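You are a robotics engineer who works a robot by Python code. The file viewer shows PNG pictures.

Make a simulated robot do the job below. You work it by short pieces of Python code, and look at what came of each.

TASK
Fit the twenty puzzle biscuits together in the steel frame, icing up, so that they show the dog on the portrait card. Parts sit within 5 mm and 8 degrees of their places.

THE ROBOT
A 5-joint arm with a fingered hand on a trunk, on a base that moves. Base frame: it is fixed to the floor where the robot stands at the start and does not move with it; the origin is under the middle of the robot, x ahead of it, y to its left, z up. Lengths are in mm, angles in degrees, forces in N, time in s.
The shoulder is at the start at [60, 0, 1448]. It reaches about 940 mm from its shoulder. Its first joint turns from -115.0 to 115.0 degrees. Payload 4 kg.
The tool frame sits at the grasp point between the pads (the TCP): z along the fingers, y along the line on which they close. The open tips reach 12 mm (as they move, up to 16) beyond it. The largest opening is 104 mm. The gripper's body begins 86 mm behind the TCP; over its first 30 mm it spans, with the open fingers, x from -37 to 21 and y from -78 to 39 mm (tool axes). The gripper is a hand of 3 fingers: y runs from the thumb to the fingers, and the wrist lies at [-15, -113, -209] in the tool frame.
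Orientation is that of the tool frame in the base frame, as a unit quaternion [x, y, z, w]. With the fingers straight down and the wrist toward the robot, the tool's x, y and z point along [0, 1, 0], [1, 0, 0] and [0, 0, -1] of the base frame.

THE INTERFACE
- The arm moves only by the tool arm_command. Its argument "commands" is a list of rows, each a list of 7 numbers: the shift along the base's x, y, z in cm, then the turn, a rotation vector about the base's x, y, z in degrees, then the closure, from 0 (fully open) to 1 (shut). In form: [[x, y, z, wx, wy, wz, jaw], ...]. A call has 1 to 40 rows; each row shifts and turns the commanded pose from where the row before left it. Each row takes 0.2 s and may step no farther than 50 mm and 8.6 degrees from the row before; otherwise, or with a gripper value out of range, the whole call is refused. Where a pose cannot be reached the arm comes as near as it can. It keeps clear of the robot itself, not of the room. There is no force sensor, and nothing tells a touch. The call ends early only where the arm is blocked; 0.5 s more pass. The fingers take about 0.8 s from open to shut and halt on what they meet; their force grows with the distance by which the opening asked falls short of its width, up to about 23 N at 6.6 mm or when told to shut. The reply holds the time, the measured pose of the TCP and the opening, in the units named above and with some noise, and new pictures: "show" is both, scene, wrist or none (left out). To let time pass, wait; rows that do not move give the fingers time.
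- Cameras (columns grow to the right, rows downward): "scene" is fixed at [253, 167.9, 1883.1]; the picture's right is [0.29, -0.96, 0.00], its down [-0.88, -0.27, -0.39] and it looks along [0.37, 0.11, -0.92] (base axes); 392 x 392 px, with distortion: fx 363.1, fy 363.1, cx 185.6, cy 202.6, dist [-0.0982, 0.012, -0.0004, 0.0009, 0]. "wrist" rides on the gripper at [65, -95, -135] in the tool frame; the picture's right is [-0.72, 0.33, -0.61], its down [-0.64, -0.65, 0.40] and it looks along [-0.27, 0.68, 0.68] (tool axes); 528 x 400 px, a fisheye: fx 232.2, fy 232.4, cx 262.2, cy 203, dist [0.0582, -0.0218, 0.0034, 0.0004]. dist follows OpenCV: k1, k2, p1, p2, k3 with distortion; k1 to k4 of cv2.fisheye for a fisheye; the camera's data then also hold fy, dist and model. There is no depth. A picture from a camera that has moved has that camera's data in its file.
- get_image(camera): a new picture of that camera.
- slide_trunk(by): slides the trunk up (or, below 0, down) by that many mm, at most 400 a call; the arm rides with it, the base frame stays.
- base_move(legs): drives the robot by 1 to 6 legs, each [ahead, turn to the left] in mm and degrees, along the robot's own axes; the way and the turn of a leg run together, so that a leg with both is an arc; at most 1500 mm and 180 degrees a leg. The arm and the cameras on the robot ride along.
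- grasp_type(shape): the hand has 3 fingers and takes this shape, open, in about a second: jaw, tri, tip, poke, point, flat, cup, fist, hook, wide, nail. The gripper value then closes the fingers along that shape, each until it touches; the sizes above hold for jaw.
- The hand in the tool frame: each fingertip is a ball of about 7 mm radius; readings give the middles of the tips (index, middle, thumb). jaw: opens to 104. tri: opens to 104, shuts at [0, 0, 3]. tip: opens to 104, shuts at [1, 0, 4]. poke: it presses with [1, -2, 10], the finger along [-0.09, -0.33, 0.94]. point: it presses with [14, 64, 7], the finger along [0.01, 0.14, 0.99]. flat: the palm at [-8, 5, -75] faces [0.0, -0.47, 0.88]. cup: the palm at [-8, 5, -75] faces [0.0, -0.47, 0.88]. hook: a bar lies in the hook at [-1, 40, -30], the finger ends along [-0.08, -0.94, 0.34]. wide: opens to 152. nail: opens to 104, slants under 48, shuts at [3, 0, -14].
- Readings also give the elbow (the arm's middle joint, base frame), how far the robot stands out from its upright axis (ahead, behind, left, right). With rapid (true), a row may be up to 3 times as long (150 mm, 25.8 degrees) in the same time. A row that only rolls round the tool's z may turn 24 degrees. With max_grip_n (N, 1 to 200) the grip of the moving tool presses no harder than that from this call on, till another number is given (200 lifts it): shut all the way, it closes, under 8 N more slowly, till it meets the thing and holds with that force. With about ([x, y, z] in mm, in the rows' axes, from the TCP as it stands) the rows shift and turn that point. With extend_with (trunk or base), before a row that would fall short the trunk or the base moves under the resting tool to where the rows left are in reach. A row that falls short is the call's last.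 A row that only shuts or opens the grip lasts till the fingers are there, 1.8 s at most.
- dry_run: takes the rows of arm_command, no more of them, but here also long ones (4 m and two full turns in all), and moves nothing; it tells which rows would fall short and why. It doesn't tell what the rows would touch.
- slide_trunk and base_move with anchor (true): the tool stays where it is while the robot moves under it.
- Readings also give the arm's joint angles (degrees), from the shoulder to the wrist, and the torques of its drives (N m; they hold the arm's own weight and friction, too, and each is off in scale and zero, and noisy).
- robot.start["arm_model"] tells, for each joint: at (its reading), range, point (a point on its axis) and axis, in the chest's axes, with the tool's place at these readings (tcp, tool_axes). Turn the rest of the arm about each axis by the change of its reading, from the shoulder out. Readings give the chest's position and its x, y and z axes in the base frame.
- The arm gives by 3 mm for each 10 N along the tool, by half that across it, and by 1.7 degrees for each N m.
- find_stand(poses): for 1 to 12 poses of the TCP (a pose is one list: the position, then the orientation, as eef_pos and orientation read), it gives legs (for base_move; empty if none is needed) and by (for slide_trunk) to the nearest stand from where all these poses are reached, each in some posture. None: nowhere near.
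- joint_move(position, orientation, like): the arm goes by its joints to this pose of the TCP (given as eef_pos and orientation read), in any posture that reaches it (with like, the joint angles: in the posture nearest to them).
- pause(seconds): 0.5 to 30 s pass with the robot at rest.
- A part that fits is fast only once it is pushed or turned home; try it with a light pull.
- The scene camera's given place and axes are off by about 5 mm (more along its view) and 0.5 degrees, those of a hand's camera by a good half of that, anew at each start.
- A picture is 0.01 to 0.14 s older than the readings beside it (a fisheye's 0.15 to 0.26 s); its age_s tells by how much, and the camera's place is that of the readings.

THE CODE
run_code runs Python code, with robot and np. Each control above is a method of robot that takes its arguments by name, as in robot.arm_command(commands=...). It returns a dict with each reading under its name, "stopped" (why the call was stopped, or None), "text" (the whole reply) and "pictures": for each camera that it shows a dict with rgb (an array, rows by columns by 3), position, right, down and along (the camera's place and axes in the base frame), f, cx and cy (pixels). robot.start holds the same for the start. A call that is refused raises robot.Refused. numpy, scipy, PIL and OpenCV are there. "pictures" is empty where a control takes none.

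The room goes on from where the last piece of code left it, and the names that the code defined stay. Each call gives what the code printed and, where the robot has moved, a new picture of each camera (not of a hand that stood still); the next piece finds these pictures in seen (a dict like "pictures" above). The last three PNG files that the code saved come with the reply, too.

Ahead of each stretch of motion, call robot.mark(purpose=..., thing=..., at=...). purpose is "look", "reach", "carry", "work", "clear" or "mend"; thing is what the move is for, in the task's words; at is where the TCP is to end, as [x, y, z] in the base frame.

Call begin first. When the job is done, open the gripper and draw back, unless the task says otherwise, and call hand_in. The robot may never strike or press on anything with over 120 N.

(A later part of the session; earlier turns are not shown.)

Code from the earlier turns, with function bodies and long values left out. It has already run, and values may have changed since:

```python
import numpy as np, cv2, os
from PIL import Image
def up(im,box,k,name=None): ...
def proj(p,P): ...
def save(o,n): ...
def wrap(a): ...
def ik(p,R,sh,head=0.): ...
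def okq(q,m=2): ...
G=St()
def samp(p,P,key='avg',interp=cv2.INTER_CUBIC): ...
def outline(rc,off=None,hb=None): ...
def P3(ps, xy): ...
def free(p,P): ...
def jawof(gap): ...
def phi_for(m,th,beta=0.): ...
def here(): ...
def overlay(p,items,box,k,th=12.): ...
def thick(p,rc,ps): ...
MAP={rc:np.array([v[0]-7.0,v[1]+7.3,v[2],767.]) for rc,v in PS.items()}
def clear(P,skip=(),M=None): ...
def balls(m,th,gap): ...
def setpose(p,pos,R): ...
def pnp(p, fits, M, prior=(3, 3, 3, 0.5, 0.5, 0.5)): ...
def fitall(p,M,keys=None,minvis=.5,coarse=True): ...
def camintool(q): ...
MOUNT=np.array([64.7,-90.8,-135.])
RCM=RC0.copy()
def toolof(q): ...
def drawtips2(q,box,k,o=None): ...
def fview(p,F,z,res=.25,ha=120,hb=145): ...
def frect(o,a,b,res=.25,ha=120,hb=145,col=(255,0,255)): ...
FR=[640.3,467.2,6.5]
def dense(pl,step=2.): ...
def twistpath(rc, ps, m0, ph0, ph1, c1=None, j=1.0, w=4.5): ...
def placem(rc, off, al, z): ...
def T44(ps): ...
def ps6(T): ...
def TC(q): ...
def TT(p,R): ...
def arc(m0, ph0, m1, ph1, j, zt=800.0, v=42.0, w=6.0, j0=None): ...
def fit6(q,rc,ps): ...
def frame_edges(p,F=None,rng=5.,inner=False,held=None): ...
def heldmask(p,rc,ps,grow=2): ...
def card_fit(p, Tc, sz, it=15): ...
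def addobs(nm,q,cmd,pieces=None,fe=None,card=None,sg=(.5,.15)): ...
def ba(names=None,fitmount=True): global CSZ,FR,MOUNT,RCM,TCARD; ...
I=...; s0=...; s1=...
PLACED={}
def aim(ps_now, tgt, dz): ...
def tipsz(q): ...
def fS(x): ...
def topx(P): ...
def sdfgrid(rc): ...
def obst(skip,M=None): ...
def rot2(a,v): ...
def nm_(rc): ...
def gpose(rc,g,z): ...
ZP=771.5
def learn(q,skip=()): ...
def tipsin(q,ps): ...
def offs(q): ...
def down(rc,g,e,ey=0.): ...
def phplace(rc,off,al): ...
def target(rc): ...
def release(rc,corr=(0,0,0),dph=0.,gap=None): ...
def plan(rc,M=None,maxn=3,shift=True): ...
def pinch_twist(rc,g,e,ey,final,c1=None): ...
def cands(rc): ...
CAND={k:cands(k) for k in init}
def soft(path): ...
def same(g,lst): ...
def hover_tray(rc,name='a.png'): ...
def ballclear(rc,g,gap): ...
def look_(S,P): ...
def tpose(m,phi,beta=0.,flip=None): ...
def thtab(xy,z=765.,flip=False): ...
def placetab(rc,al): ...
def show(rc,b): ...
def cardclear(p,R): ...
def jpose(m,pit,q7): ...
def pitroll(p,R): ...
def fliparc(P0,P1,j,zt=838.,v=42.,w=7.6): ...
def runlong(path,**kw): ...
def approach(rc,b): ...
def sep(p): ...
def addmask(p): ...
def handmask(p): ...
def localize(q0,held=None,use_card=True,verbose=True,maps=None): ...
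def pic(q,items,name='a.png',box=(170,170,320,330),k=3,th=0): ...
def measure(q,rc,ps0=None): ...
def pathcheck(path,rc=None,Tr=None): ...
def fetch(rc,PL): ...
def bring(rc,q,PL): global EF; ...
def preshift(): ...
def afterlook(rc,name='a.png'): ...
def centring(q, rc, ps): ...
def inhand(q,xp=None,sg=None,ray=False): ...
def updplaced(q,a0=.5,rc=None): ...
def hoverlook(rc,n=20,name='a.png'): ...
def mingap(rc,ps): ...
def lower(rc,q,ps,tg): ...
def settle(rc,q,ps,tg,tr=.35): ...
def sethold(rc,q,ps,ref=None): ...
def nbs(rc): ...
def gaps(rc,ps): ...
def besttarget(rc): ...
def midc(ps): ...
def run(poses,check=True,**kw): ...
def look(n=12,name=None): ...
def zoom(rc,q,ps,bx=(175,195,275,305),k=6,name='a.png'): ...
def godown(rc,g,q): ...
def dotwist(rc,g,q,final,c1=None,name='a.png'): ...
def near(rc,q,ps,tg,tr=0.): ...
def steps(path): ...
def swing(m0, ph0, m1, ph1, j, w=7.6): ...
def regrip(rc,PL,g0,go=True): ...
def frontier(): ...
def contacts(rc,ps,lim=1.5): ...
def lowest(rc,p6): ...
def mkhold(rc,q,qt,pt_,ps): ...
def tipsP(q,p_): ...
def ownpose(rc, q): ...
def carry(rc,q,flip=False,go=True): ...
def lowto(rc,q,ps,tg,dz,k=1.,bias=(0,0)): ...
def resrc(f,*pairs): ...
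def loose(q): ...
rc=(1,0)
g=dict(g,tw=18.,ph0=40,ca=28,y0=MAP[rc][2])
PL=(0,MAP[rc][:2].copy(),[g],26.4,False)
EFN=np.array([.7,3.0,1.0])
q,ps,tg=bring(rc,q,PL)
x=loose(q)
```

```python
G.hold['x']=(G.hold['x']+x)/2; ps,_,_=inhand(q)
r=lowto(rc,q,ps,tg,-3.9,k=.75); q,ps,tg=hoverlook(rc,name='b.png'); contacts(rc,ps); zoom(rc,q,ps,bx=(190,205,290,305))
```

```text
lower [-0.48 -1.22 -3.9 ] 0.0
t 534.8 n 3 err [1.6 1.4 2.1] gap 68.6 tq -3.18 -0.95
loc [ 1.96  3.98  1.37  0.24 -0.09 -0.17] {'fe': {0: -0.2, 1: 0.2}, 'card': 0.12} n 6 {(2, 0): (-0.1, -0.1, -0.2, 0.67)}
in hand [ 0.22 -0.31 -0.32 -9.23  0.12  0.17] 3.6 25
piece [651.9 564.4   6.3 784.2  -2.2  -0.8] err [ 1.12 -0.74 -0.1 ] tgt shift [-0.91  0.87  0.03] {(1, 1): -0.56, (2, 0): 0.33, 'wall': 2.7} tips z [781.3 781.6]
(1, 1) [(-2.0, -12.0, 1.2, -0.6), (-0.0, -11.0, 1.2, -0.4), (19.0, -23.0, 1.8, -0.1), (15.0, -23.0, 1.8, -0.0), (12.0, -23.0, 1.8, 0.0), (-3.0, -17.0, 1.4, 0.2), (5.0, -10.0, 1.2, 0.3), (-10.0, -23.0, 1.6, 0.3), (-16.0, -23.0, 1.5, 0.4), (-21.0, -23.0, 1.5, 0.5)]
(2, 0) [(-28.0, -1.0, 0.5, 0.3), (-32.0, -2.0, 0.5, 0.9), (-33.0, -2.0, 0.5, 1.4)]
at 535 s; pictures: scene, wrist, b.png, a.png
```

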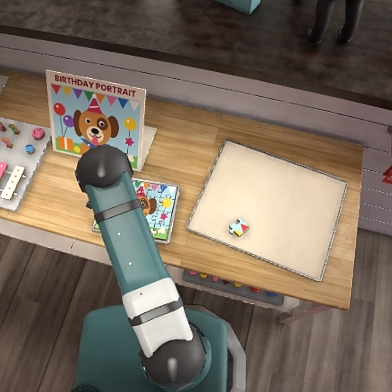

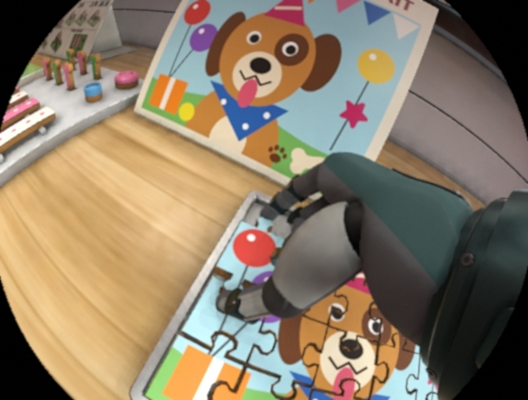

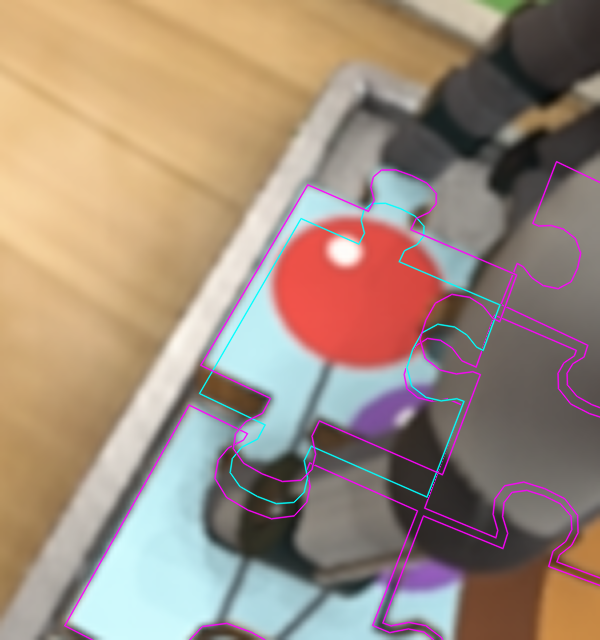

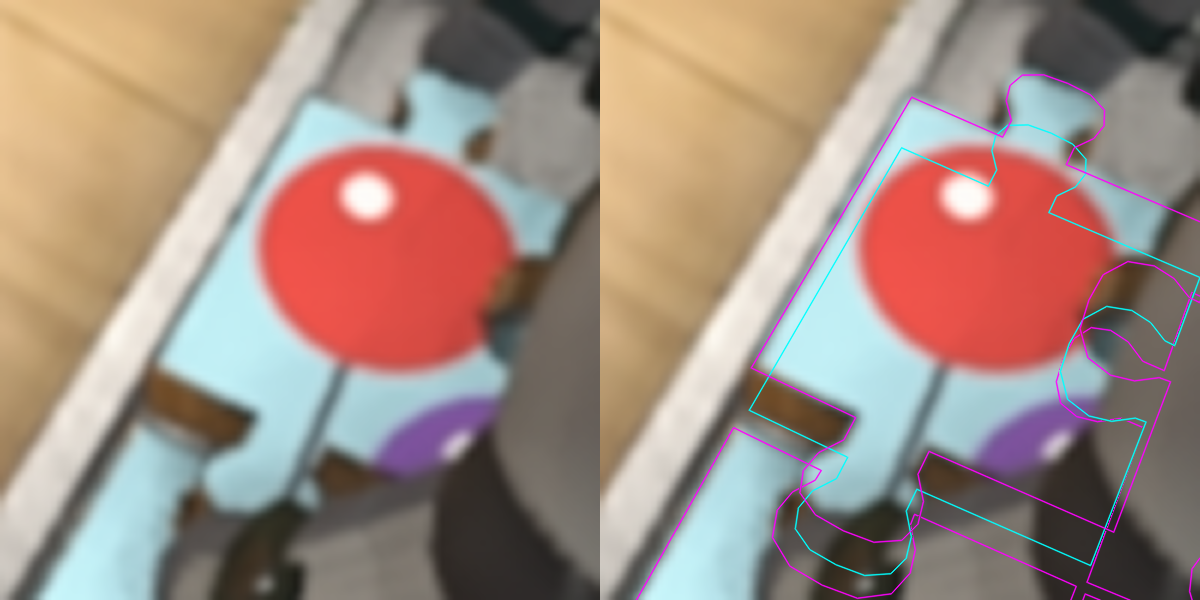

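```python
h=here(); m=h[0]+[-1.4,.8,0]; robot.mark(purpose='mend',thing=nm_(rc),at=tpose(m,h[2])[0].round().tolist())
r=run([(*tpose(m,h[2]),1.),(*tpose(m,h[2]),1.)]); q,ps,tg=hoverlook(rc,name='b.png'); contacts(rc,ps); zoom(rc,q,ps,bx=(190,205,290,305))
```

```text
t 535.8 n 2 err [1.3 1.4 2.4] gap 68.6 tq -3.22 -0.92
loc [ 2.02  4.06  1.17  0.29 -0.04 -0.25] {'fe': {0: -0.3, 1: 0.1}, 'card': 0.12} n 6 {(2, 0): (-0.1, -0.0, 0.1, 0.63)}
in hand [ 0.22 -0.27 -0.32 -7.8   0.12  0.18] 3.7 19
piece [650.6 565.3   6.4 783.9  -0.7  -0.5] err [-0.25  0.38 -0.03] tgt shift [-0.92  0.86  0.04] {(1, 1): 1.06, (2, 0): 0.66, 'wall': 1.5} tips z [781.  781.4]
(1, 1) [(-5.0, -14.0, 0.6, 1.1), (-3.0, -20.0, 0.7, 1.1), (-3.0, -22.0, 0.7, 1.1), (-2.0, -10.0, 0.6, 1.2), (17.0, -22.0, 0.9, 1.3), (12.0, -22.0, 0.8, 1.3), (0.0, -9.0, 0.6, 1.4), (4.0, -8.0, 0.6, 1.5)]
(2, 0) [(-30.0, 13.0, 0.0, 0.7), (-31.0, 13.0, 0.0, 0.8), (-36.0, 12.0, 0.0, 1.0)]
at 536 s; pictures: scene, wrist, b.png, a.png
```

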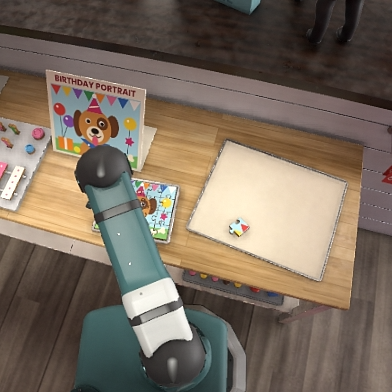

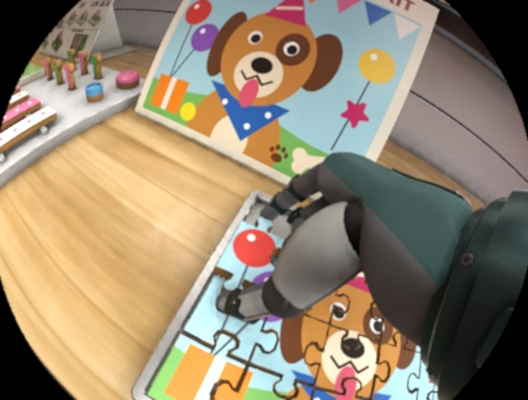

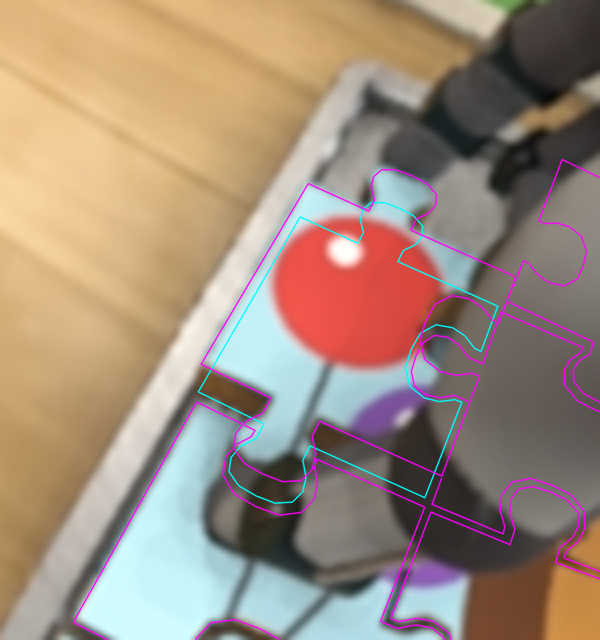

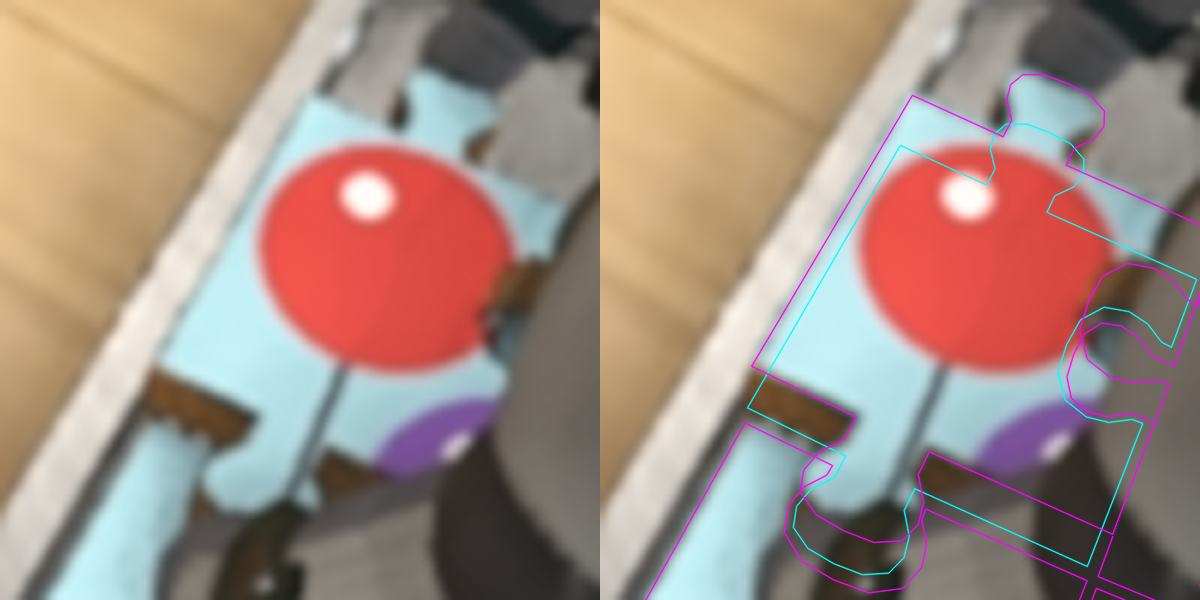

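```python
t=G.r['fingertips']; q=release(rc,(0,0,0),0,gap=t[0][1]-t[2][1]+1.0)
k=(0,0); show(k,plan(k)); show(k,plan4(k)); print({k:(v[:3]-target(k)).round(1).tolist() for k,v in PLACED.items() if k[1]<=1}); print(besttarget((0,0))-target((0,0)),gaps((0,0),np.r_[besttarget((0,0)),783,0,0]))
```

```text
t 538.2 n 4 err [1.7 1.3 3.1] gap 83.5 tq -2.78 -0.81
loc [ 1.38  3.21  1.8   0.28 -0.12 -0.26] {'fe': {0: -0.2, 1: 0.1}, 'card': 0.12} n 9 {}
PLACED (1, 0) [-1.31  1.77 -0.78] 0.84 8.5 dz,tilt -1.1 [-0.6 -1.3] {(1, 1): 1.07, (2, 0): -0.22, 'wall': 0.6}
(0, 0) cost 220 shift [0. 0.] phP 22  [(88, 'dev', 2, 'd', -17, 'mg', 5.0, 'nh', 0, 'ph', 17, 'tw', 68, 'cl', 26.2), (4, 'dev', 4, 'd', -1, 'mg', 5.5, 'nh', 0, 'ph', 33, 'tw', 20, 'cl', 35.5)]
(0, 0) cost 222 shift [0. 0.] phP 26  [(84, 'dev', 7, 'd', 3, 'mg', 5.5, 'nh', 1, 'ph', 20, 'tw', 72, 'cl', 25.2), (0, 'dev', 0, 'd', -2, 'mg', 4.5, 'nh', 0, 'ph', 33, 'tw', 15, 'cl', 35.2)]
{(3, 1): [-1.0, -1.1, 1.3], (2, 1): [-1.0, 0.5, 0.9], (1, 1): [-1.3, 1.4, 0.7], (0, 1): [-0.6, 0.7, -1.5], (3, 0): [-1.9, 0.1, 0.7], (2, 0): [-1.1, 0.3, 0.5], (1, 0): [-1.3, 1.8, -0.8]}
[-0.54199425  0.86990378 -0.30160986] {(0, 1): 0.92, (1, 0): 0.67, 'wall': 1.8}
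at 539 s; pictures: scene, wrist, a.png
```

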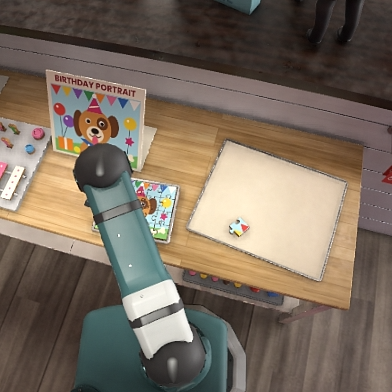

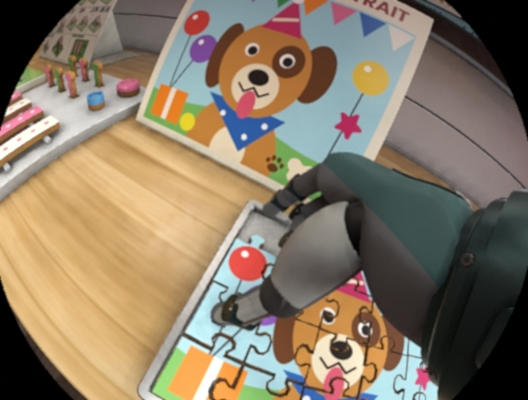

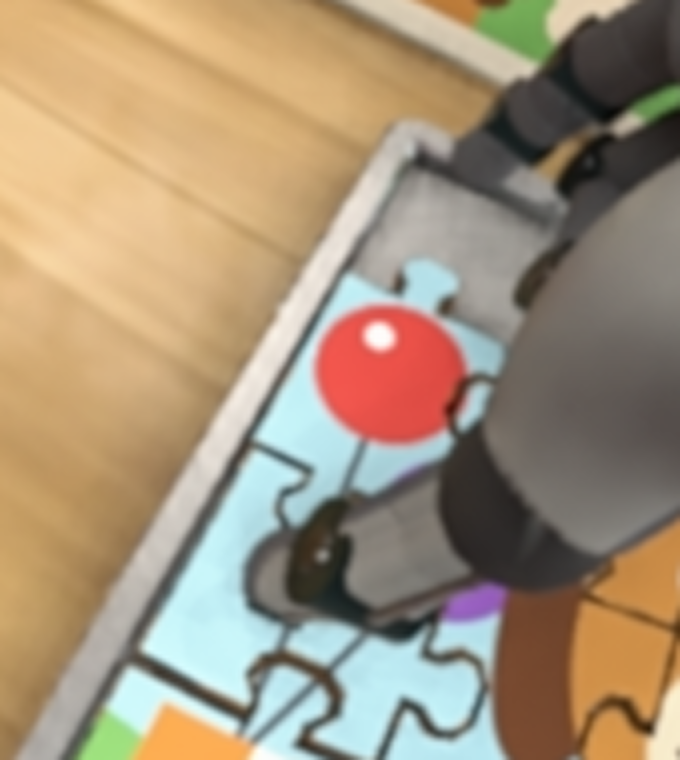

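```python
rc=(0,0); PL=plan4(rc); PL[2][0]['tw']+=3; q,g=fetch(rc,PL)
PL=plan(rc); show(rc,PL)
```

```text
t 542.1 n 16 err [1.8 2.8 1.6] gap 69.9 tq -0.39 -0.87
loc [ 1.3  -0.7   0.7   0.05 -0.05 -0.08] {} n 0 {}
(0, 0) moved [-0.4 -1.2  0. ] 0.91 7.7 0.28 tex-edge [ 0.9  0.7 -0.2] {}
ball clearance [98.3 27.2]
t 543.7 n 4 err [1.4 1.4 1.6] gap 69.9 tq -0.8 -0.78
loc [ 1.3  -0.7   0.7   0.05 -0.05 -0.08] {} n 0 {}
tips [[1.7, 34.7, -2.7], [-6.7, -49.0, -1.8]] plan [ 1.1 30. ] [ -6.6 -43.3]
twist 20.5 -> -44.0 rows 17 clear (99, None) (99, None)
t 545.3 n 1 err [1.3 1.4 1.6] gap 57.2 tq -0.15 -0.68
t 549.4 n 18 err [-0.   0.5  2.1] gap 53.4 tq 0.31 -0.9
loc [ 1.27 -0.4   1.19  0.17 -0.08 -0.05] {'fe': {3: 0.3}} n 0 {}
(0, 0) moved [ 0.5  0.3 -2.2] 0.96 9.7 0.49 tex-edge [ 1.5 -0.4 -0.4] {}
tips [[0.9, 25.6, -1.5], [-3.4, -42.8, -1.3]] 6dof [-1.1  0.3  0.2  0.5 -0.1 -0.7]
(0, 0) cost 110 shift [0. 0.] phP 22  [(4, 'dev', 4, 'd', -1, 'mg', 5.5, 'nh', 0, 'ph', 28, 'tw', 16, 'cl', 35.2)]
at 550 s; pictures: scene, wrist, a.png
```

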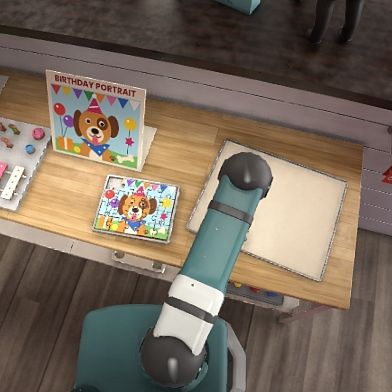

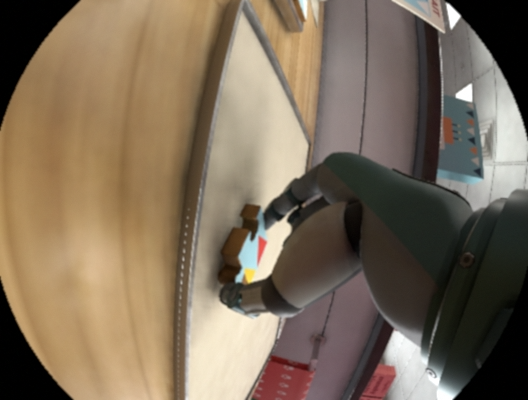

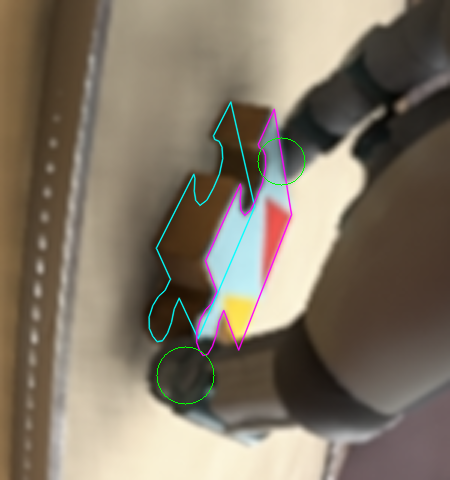

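```python
GD=1.4; g=[c for c in CAND[rc] if c['al']==4 and c['nh']==0 and abs(c['d']+2.3)<.4][0] if False else g
gf=dict(PL[2][0]); gf['I']=gf['I']+[0,-1.]; gf['T']=gf['T']+[0,-1.]; gf['d']-=1.; PL=(PL[0],PL[1],[gf],PL[3],False); print(gf)
q,g=regrip(rc,PL,g)
if g: EF=EFN; carry(rc,q,PL[4],go=False)
```

```text
{'al': 4, 'dev': np.float64(4.000001365612726), 'd': np.float64(-2.3400847333718784), 'mg': np.float64(5.5), 'I': array([29.95655639, -2.91500111]), 'T': array([-30.14667764,  -7.11782865]), 'nh': 0, 'y0': np.float64(-50.68010889374515), 'tw': 15.884316352110545, 'ph0': 28, 'ca': 35.2}
opening clearance [94.  28.9]
t 555.0 n 20 err [1.  1.1 0.5] gap 56.5 tq -0.77 -0.82
loc [ 1.3  -0.7   0.7   0.05 -0.05 -0.08] {} n 0 {}
(0, 0) moved [-1.2 -1.3 -1.5] 0.84 7.0 0.36 tex-edge [0.4 0.7 1.3] {}
ball clearance [89.3 37. ]
t 556.4 n 4 err [1.4 2.1 3.4] gap 56.5 tq -0.39 -0.95
loc [ 1.3  -0.7   0.7   0.05 -0.05 -0.08] {} n 0 {}
tips [[34.4, -1.9, -2.4], [-35.8, -7.7, -2.0]] plan [30.  -2.9] [-30.1  -7.1]
twist 29.1 -> 13.0 rows 6 clear (99, None) (99, None)
t 558.2 n 1 err [1.3 2.2 3.3] gap 43.8 tq -0.26 -0.88
t 559.9 n 7 err [0.5 1.  3.2] gap 42.7 tq -0.92 -0.57
loc [ 1.3  -0.7   0.7   0.05 -0.05 -0.08] {} n 0 {}
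(0, 0) moved [-0.9 -1.   1.2] 0.86 7.1 0.33 tex-edge [-0.   0.7  1.6] {}
tips [[28.6, -2.4, -2.9], [-29.1, -5.3, -1.0]] 6dof [ 0.7 -0.6  0.  -2.   0.1  3.2]
own [ 0.6 -0.3 -0.2 -1.  -1.1  1. ] {'tex': 3.3, 'edge': 48} low -1.7 tips [[28.0, -2.3, -1.9], [-29.7, -5.4, -0.3]]
centring -0.87 refined [ 0.08  0.09 -0.07 -0.62  0.38  0.05] 3.3
held [671.  118.3 -33.5 767.2  -0.3   0.6] False expected [698.4 567.    6.1 787.    0.6   0.5] spring -8.1 done 0.0 phi 22.5
rows 16 card 45 lowest [763. 781. 791. 795.] 774.6
at 560 s; pictures: scene, wrist, a.png
```

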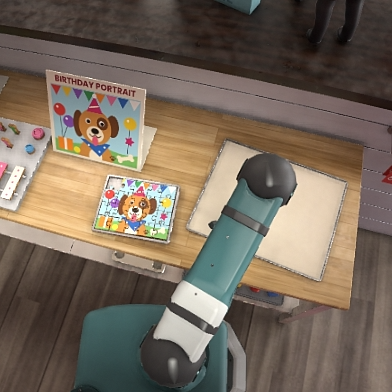

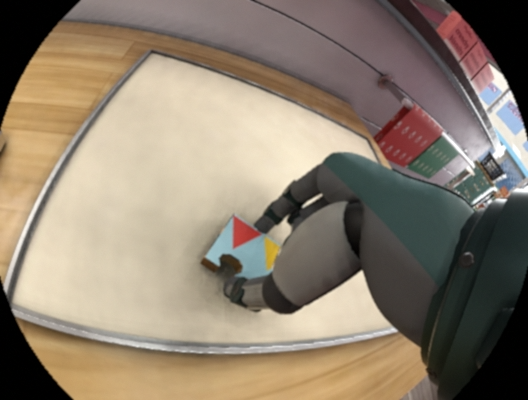

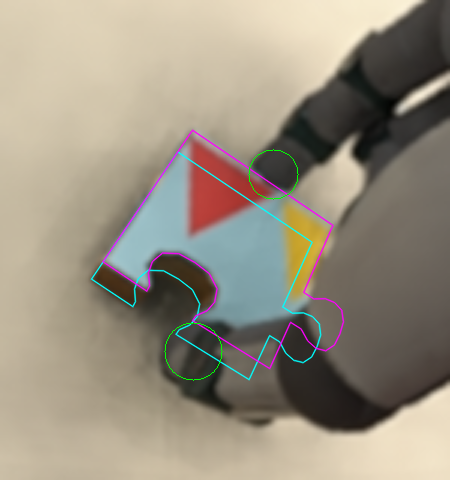

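```python
EFN=np.array([1.,3.6,1.0]); q,ps,tg=bring(rc,q,PL); contacts(rc,ps); x=loose(q); print(preshift())
print({k:(v[:3]-target(k)).round(1).tolist() for k,v in PLACED.items() if k[1]<=1})
```

```text
own [ 0.6 -0.3 -0.2 -1.  -1.1  1. ] {'tex': 3.3, 'edge': 48} low -1.7 tips [[28.0, -2.3, -1.9], [-29.7, -5.4, -0.3]]
centring -0.87 refined [ 0.08  0.09 -0.07 -0.62  0.38  0.05] 3.3
held [671.  118.3 -33.5 767.2  -0.3   0.6] False expected [698.1 566.4   6.1 787.    0.6   0.5] spring -8.1 done 0.0 phi 22.4
rows 16 card 45 lowest [763. 781. 791. 795.] 774.6
t 563.9 n 16 err [2.2 2.3 3.2] gap 41.9 tq -4.36 -0.78
loc [ 2.57  4.08  2.31  0.06 -0.15  0.09] {'fe': {0: 0.0, 1: 0.1, 3: -0.7}, 'card': 0.06} n 9 {(1, 1): (0.3, -0.5, -1.4, 0.99), (1, 0): (0.1, -0.2, 1.5, 0.92)}
in hand [-0.11  0.15 -0.14 -8.37  0.05 -0.41] 3.5 38
piece [700.5 570.7   5.8 789.2   0.4   0.4] err [ 1.56  0.52 -0.06] tgt shift [-0.64  1.03 -0.5 ] {(0, 1): 0.3, (1, 0): -0.2, 'wall': 1.2} tips z [786.5 788.3]
(0, 1) [(3.0, -28.0, 5.5, 0.3), (3.0, -30.0, 5.5, 0.6), (1.0, -23.0, 5.5, 1.2)]
(1, 0) [(-20.0, 13.0, 5.9, -0.2), (-22.0, 13.0, 5.9, 0.6), (-16.0, 15.0, 5.9, 1.2)]
loose [700.7 570.7   5.8 789.    0.2   0.3] [ 0.03  0.12 -0.37 -8.5  -0.04 -0.45] {'tex': 3.5, 'edge': 15} [[28.5, -2.3, -2.3], [-29.2, -5.9, -0.8]] [[0.2, 27.8, 4.7], [0.6, -30.0, 2.8]]
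[-0.02169547  0.13871876  0.        ]
{(3, 1): [-1.0, -1.1, 1.3], (2, 1): [-1.0, 0.5, 0.9], (1, 1): [-1.2, 1.2, 0.0], (0, 1): [-0.6, 0.7, -1.5], (3, 0): [-1.9, 0.1, 0.7], (2, 0): [-1.0, 0.3, 0.2], (1, 0): [-1.2, 1.6, 0.5]}
at 564 s; pictures: scene, wrist, a.png
```

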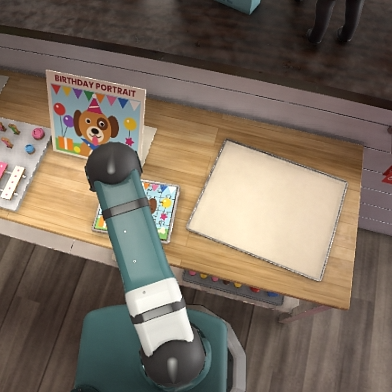

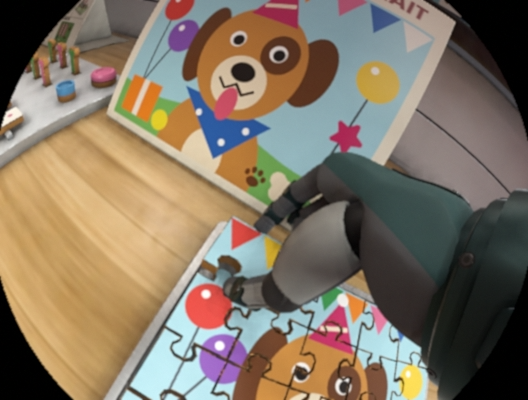

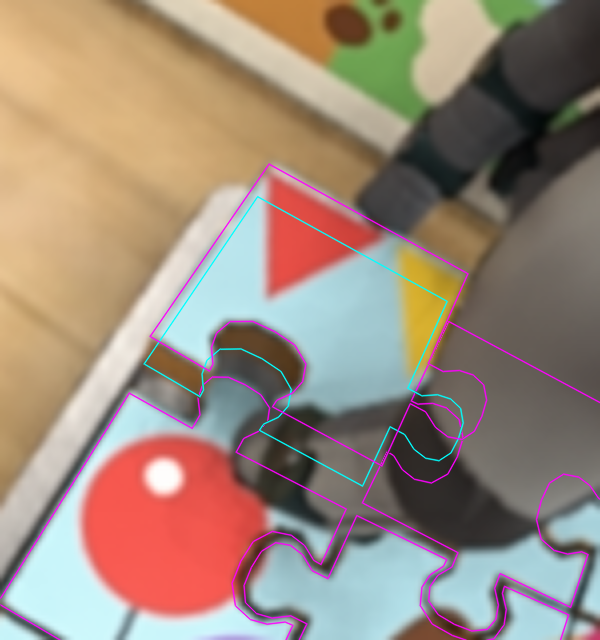

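```python
r=lowto(rc,q,ps,tg,-3.0,k=1.,bias=(-.2,.1)); q,ps,tg=hoverlook(rc,name='b.png'); contacts(rc,ps)
```

```text
lower [-1.75 -0.42 -3.  ] 0.0
t 565.5 n 3 err [1.3 1.1 2.4] gap 41.9 tq -4.02 -0.8
loc [ 1.85  3.95  1.8   0.1  -0.12  0.06] {'fe': {0: -0.3, 1: 0.1, 3: -1.0}, 'card': 0.05} n 9 {(1, 0): (-0.0, -0.0, 0.4, 0.89)}
in hand [-0.07  0.15 -0.16 -8.68  0.12 -0.48] 3.7 18
piece [698.1 570.2   5.8 785.7   0.1   0.5] err [-0.82 -0.15 -0.03] tgt shift [-0.7   1.1  -0.55] {(0, 1): -0.12, (1, 0): 0.67, 'wall': 1.5} tips z [783.  784.8]
(0, 1) [(-12.0, -26.0, 2.2, -0.1), (-13.0, -30.0, 2.2, -0.1), (-11.0, -24.0, 2.2, 0.3)]
(1, 0) [(-18.0, 15.0, 2.3, 0.7), (-17.0, 15.0, 2.3, 0.7), (-25.0, -21.0, 2.3, 0.8), (-25.0, -17.0, 2.3, 0.9), (-25.0, -12.0, 2.3, 1.0), (-25.0, -9.0, 2.3, 1.1), (-25.0, -5.0, 2.3, 1.2), (-11.0, 8.0, 2.2, 1.4), (-11.0, 4.0, 2.2, 1.5)]
at 566 s; pictures: scene, wrist, b.png
```

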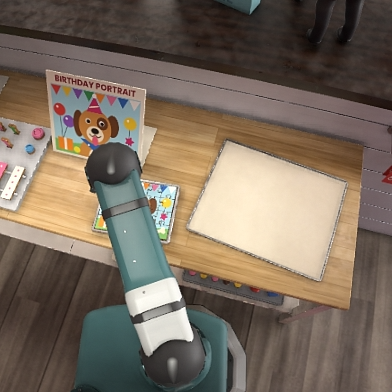

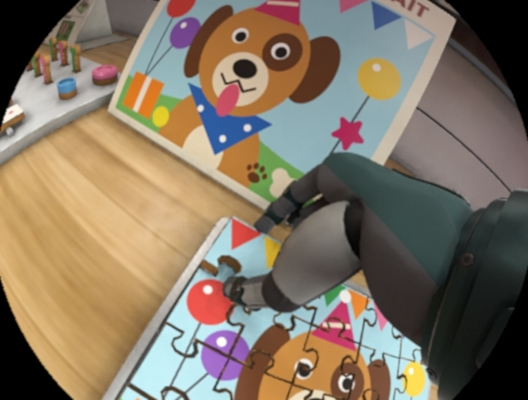

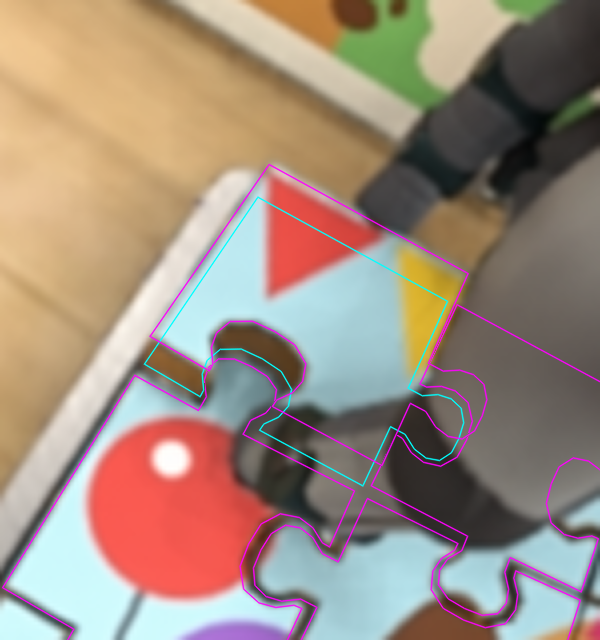

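```python
x0=G.hold['x'].copy(); r=lowto(rc,q,ps,tg,-3.7,k=.7); q,ps,tg=hoverlook(rc,name='b.png'); print((G.hold['x']-x0).round(2)); contacts(rc,ps); zoom(rc,q,ps,bx=(190,205,290,305))
```

```text
lower [ 0.58  0.11 -3.7 ] 0.0
t 566.6 n 3 err [2.4 3.6 3.4] gap 41.9 tq -3.96 -0.94
loc [ 1.68  4.29  2.17  0.09 -0.1   0.09] {'fe': {0: -0.2, 1: 0.0, 3: -0.9}, 'card': 0.05} n 9 {(1, 0): (-0.0, -0.0, -0.1, 0.88)}
in hand [-0.08  0.15 -0.18 -8.54  0.11 -0.44] 3.6 21
piece [698.5 570.6   5.9 782.3   0.2   0.5] err [-0.42  0.35  0.  ] tgt shift [-0.72  1.07 -0.54] {(0, 1): 0.03, (1, 0): 0.81, 'wall': 1.1} tips z [779.7 781.5]
[-0.01 -0.   -0.03  0.14 -0.01  0.04]
(0, 1) [(-12.0, -26.0, -1.2, 0.0), (-13.0, -30.0, -1.2, 0.3), (-11.0, -23.0, -1.2, 0.8)]
(1, 0) [(-21.0, 14.0, -1.0, 0.8), (-19.0, 15.0, -1.0, 1.1), (-15.0, 15.0, -1.0, 1.3), (-24.0, -17.0, -1.1, 1.4)]
at 567 s; pictures: scene, wrist, b.png, a.png
```

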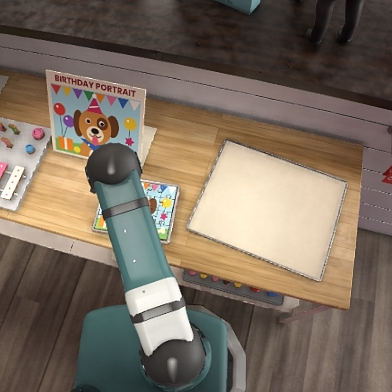

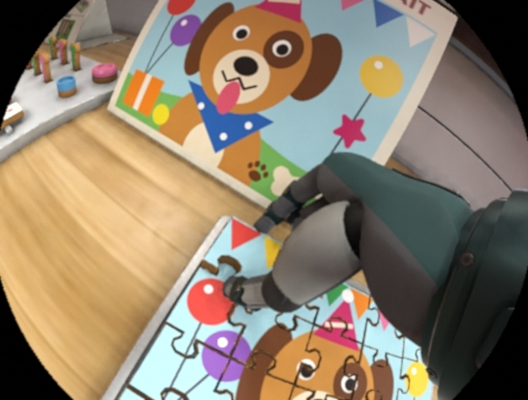

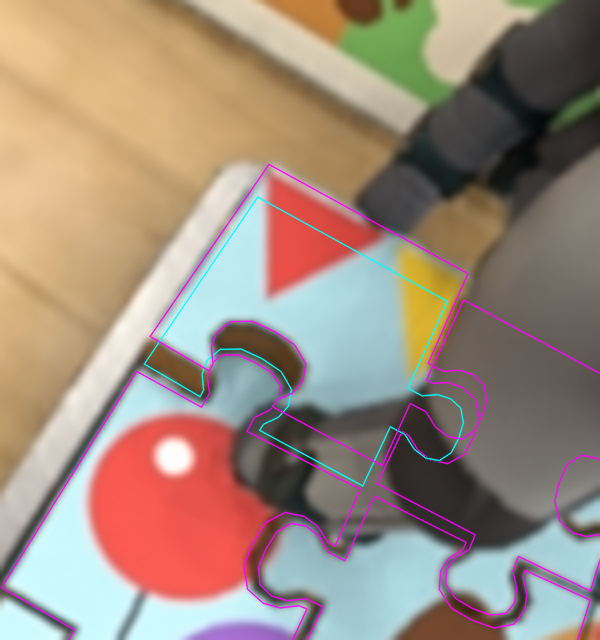

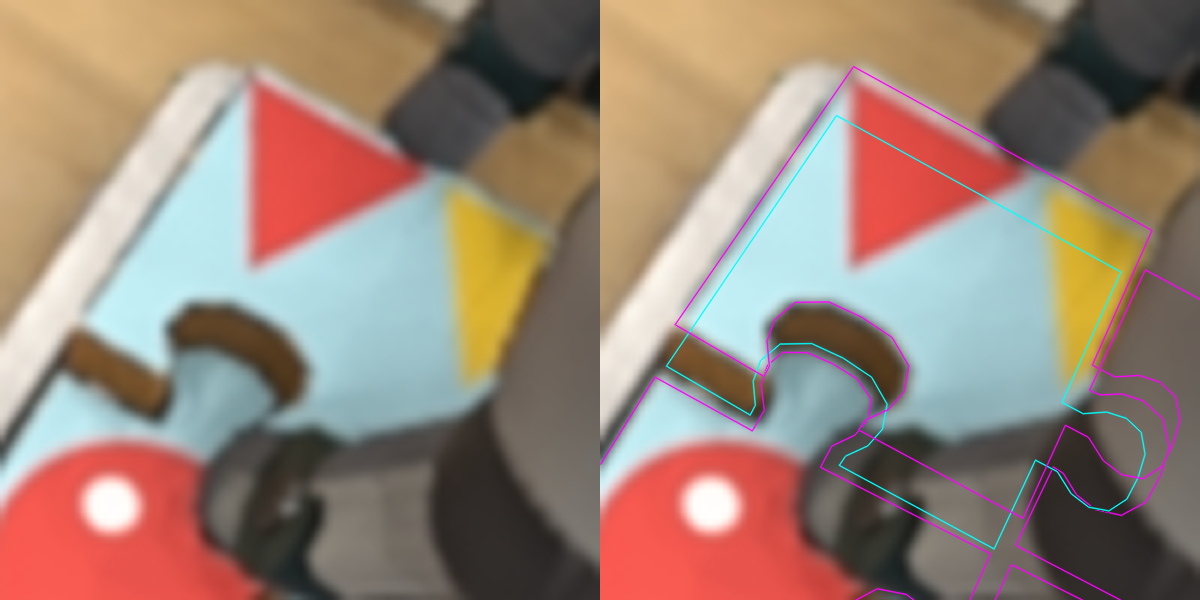

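```python
t=G.r['fingertips']; q=release(rc,(.4,-.3,0),0,gap=t[0][1]-t[2][1]+2.)
```

```text
t 569.3 n 6 err [2.  1.6 3.8] gap 61.4 tq -4.18 -0.71
loc [ 2.29  4.22  2.62  0.07 -0.16  0.1 ] {'fe': {0: -0.3, 1: 0.1, 3: -0.8}, 'card': 0.04} n 10 {}
PLACED (0, 0) [-0.22  1.13 -0.55] 0.83 8.1 dz,tilt 0.5 [-4.2  1.9] {(0, 1): 0.96, (1, 0): 0.05, 'wall': 1.5}
at 570 s; pictures: scene, wrist, a.png
```

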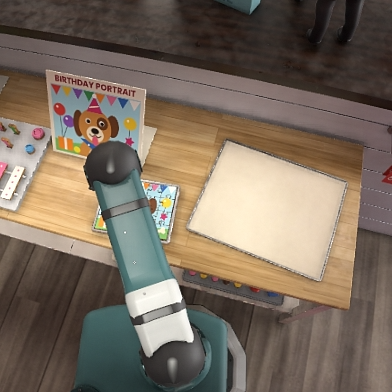

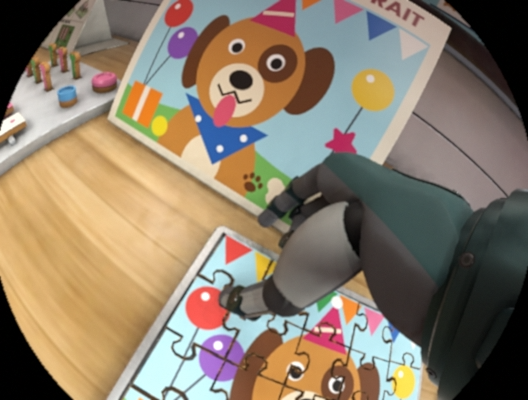

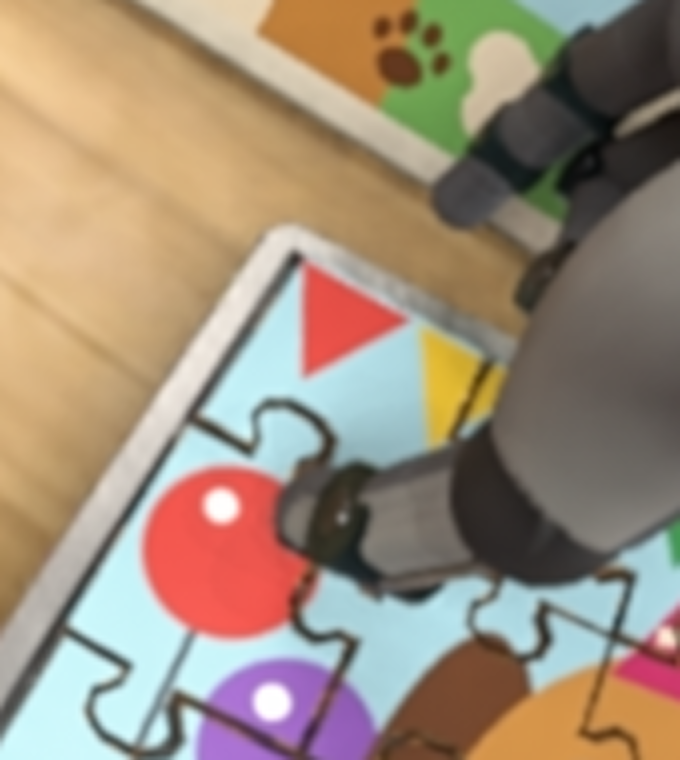

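```python
Pall=np.concatenate([P3(v,outline(k)) for k,v in PLACED.items()]); res=[]
for x_ in (560,600,640,680):
  for y_ in (250,280,310,340):
    for z_ in (840,870,900):
      for ph in (-10,0,10,20):
        p_,R_=tpose([x_,y_,z_],ph)
        if not okq(ik(p_,R_,G.sh,G.head),3): continue
        qq=setpose(q,p_+R_@MOUNT,R_@RCM); f_=free(qq,Pall).mean(); c=qq['position']; d=np.linalg.norm(Pall-c,axis=1); uv=proj(qq,Pall)
        res.append((round(f_,2),round(float(np.mean(d**2/(c[2]-ZP)))),x_,y_,z_,ph,uv.min(0).round().tolist(),uv.max(0).round().tolist()))
res.sort(key=lambda r:(-r[0],r[1])); print(*res[:10],sep='\n')
```

```text
(np.float64(1.0), 311, 680, 340, 840, -10, [9.0, 52.0], [239.0, 322.0])
(np.float64(1.0), 325, 640, 340, 840, 10, [-17.0, 105.0], [249.0, 351.0])
(np.float64(1.0), 325, 680, 340, 870, -10, [9.0, 70.0], [223.0, 317.0])
(np.float64(1.0), 328, 640, 340, 840, 20, [-12.0, 150.0], [238.0, 365.0])
(np.float64(1.0), 333, 640, 340, 840, 0, [5.0, 75.0], [258.0, 329.0])
(np.float64(1.0), 337, 680, 340, 900, 0, [-18.0, 110.0], [214.0, 352.0])
(np.float64(1.0), 338, 680, 340, 900, 10, [-19.0, 151.0], [216.0, 381.0])
(np.float64(1.0), 341, 640, 340, 870, 10, [-6.0, 122.0], [239.0, 350.0])
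(np.float64(1.0), 343, 680, 340, 900, -10, [10.0, 84.0], [210.0, 313.0])
(np.float64(1.0), 345, 640, 340, 870, 20, [3.0, 166.0], [233.0, 365.0])
at 570 s; pictures: none, as the robot has not moved
```

```python
c=[r_ for r_ in res if r_[0]>=.99 and r_[6][0]>22 and r_[4]>=870 and r_[3]<=310]; print(c[:3]); _,_,x_,y_,z_,ph,_,_=c[0]
h=here(); path=soft(arc(h[0],h[2],np.array([x_,y_,z_],float),ph,0.,zt=z_-12,j0=G.jaw)); low=pathcheck(path); print(steps(path).max(0),[int(p_[0][2]) for p_ in path])
assert low.min()>778
robot.mark(purpose='clear',thing='finished puzzle',at=path[-1][0].round().tolist()); r=run(path)
V=look(24); q=localize(V); up(q['avg'],(10,70,280,370),4,'a.png')
```

```text
[(np.float64(1.0), 385, 640, 310, 870, -10, [37.0, 56.0], [234.0, 272.0]), (np.float64(1.0), 396, 640, 310, 900, -10, [35.0, 70.0], [221.0, 273.0]), (np.float64(1.0), 410, 600, 310, 870, 0, [28.0, 74.0], [245.0, 280.0])]
rows 12 card 57 lowest [798. 821. 840. 846.] 846.2
[38.85708428  5.88142087] [810, 832, 851, 858, 861, 863, 864, 865, 867, 871, 872, 873]
t 572.5 n 12 err [1.9 2.1 0.6] gap 91.8 tq -2.32 -0.61
loc [ 2.28  1.6   0.96  0.21 -0.05 -0.21] {'fe': {0: 0.1, 1: -0.7, 2: -0.1, 3: 0.1}, 'card': 0.1} n 20 {(3, 4): (0.5, -0.6, 2.0, 1.0)}
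at 590 s; pictures: scene, wrist, a.png
```

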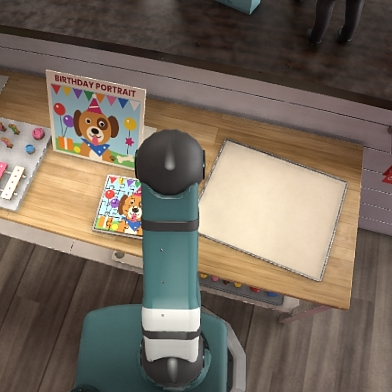

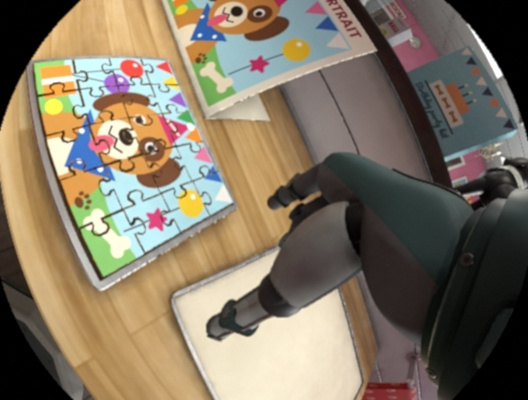

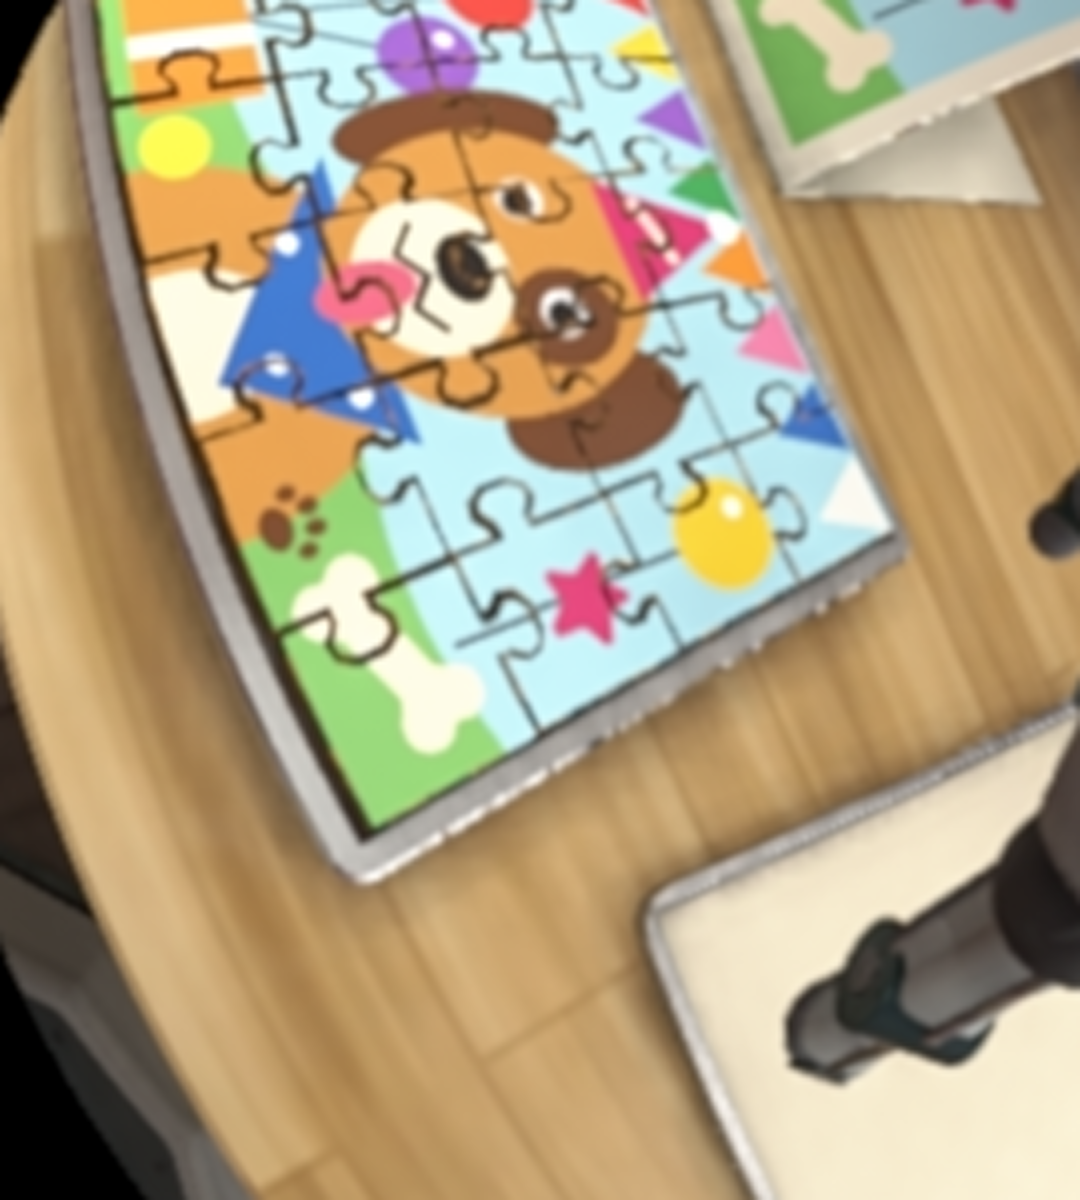

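```python
for r_ in range(4):
    print([ (q['seen'][(r_,c_)][:3]-target((r_,c_))).round(1).tolist() for c_ in range(5)])
E=np.array([q['seen'][k][:3]-target(k) for k in PLACED]); E[:,2]=wrap(E[:,2]); print('max offset',np.linalg.norm(E[:,:2],axis=1).max().round(1),'max yaw',abs(E[:,2]).max().round(1))
s=4; u,v=np.meshgrid(np.arange(-140,140,1/s),np.arange(-115,115,1/s)); P=rot2(FR[2],np.stack([-v.ravel(),-u.ravel()],1))+FR[:2]
I=samp(q,np.c_[P,np.full(len(P),ZP)]).reshape(*u.shape,3); save(np.clip(I,0,255).astype(np.uint8),'a.png')
from PIL import Image
s0=robot.start['pictures']['scene']['rgb']; s1=robot.get_image(camera='scene')['pictures']['scene']['rgb']
save(np.array(Image.fromarray(np.hstack([s0,s1])).resize((1568,784),Image.BICUBIC)),'b.png'); print(G.r['finger_gap'],G.r['eef_pos'])
```

```text
[[0.2, 1.2, -0.6], [-1.0, 0.7, -1.9], [-1.3, 1.0, -0.5], [-2.0, 0.6, 0.9], [0.3, 1.1, 1.8]]
[[-1.1, 1.4, 0.8], [-1.0, 0.9, -0.8], [-1.3, 1.1, 0.7], [-1.3, 0.4, 0.7], [0.3, 0.6, 0.2]]
[[-0.9, 0.3, 0.0], [-0.9, 0.5, 0.9], [-1.0, 1.0, 1.6], [-0.2, -0.4, 0.6], [1.0, -0.3, 0.8]]
[[-2.0, 0.0, 0.6], [-1.2, -1.1, 1.6], [-1.0, -1.0, 1.7], [0.8, -0.5, 0.3], [1.4, -1.2, 0.1]]
max offset 2.1 max yaw 1.9
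Traceback (most recent call last):
  File "code187", line 5, in <module>
    I=samp(q,np.c_[P,np.full(len(P),ZP)]).reshape(*u.shape,3); save(np.clip(I,0,255).astype(np.uint8),'a.png')
      ~~~~^^^^^^^^^^^^^^^^^^^^^^^^^^^^^^^
  File "code17", line 6, in samp
    o=cv2.remap(p[key].astype(np.float32),uv[...,0],uv[...,1],interp); return o.reshape(*sh,*p[key].shape[2:])
cv2.error: OpenCV(4.12.0) /io/opencv/modules/imgproc/src/imgwarp.cpp:1713: error: (-215:Assertion failed) dst.cols < SHRT_MAX && dst.rows < SHRT_MAX && src.cols < SHRT_MAX && src.rows < SHRT_MAX in function 'remap'
at 590 s; pictures: none, as the robot has not moved
```

```python
uv=proj(q,np.c_[P,np.full(len(P),ZP)]).reshape(*u.shape,2).astype(np.float32)
I=cv2.remap(q['avg'].astype(np.float32),uv[...,0],uv[...,1],cv2.INTER_CUBIC); save(np.clip(I,0,255).astype(np.uint8),'a.png')
from PIL import Image
s0=robot.start['pictures']['scene']['rgb']; s1=robot.get_image(camera='scene')['pictures']['scene']['rgb']
save(np.array(Image.fromarray(np.hstack([s0,s1])).resize((1568,784),Image.BICUBIC)),'b.png'); print(G.r['finger_gap'],G.r['eef_pos'])
```

```text
91.8 [642.1, 312.2, 873.9]
at 592 s; pictures: a.png, b.png
```

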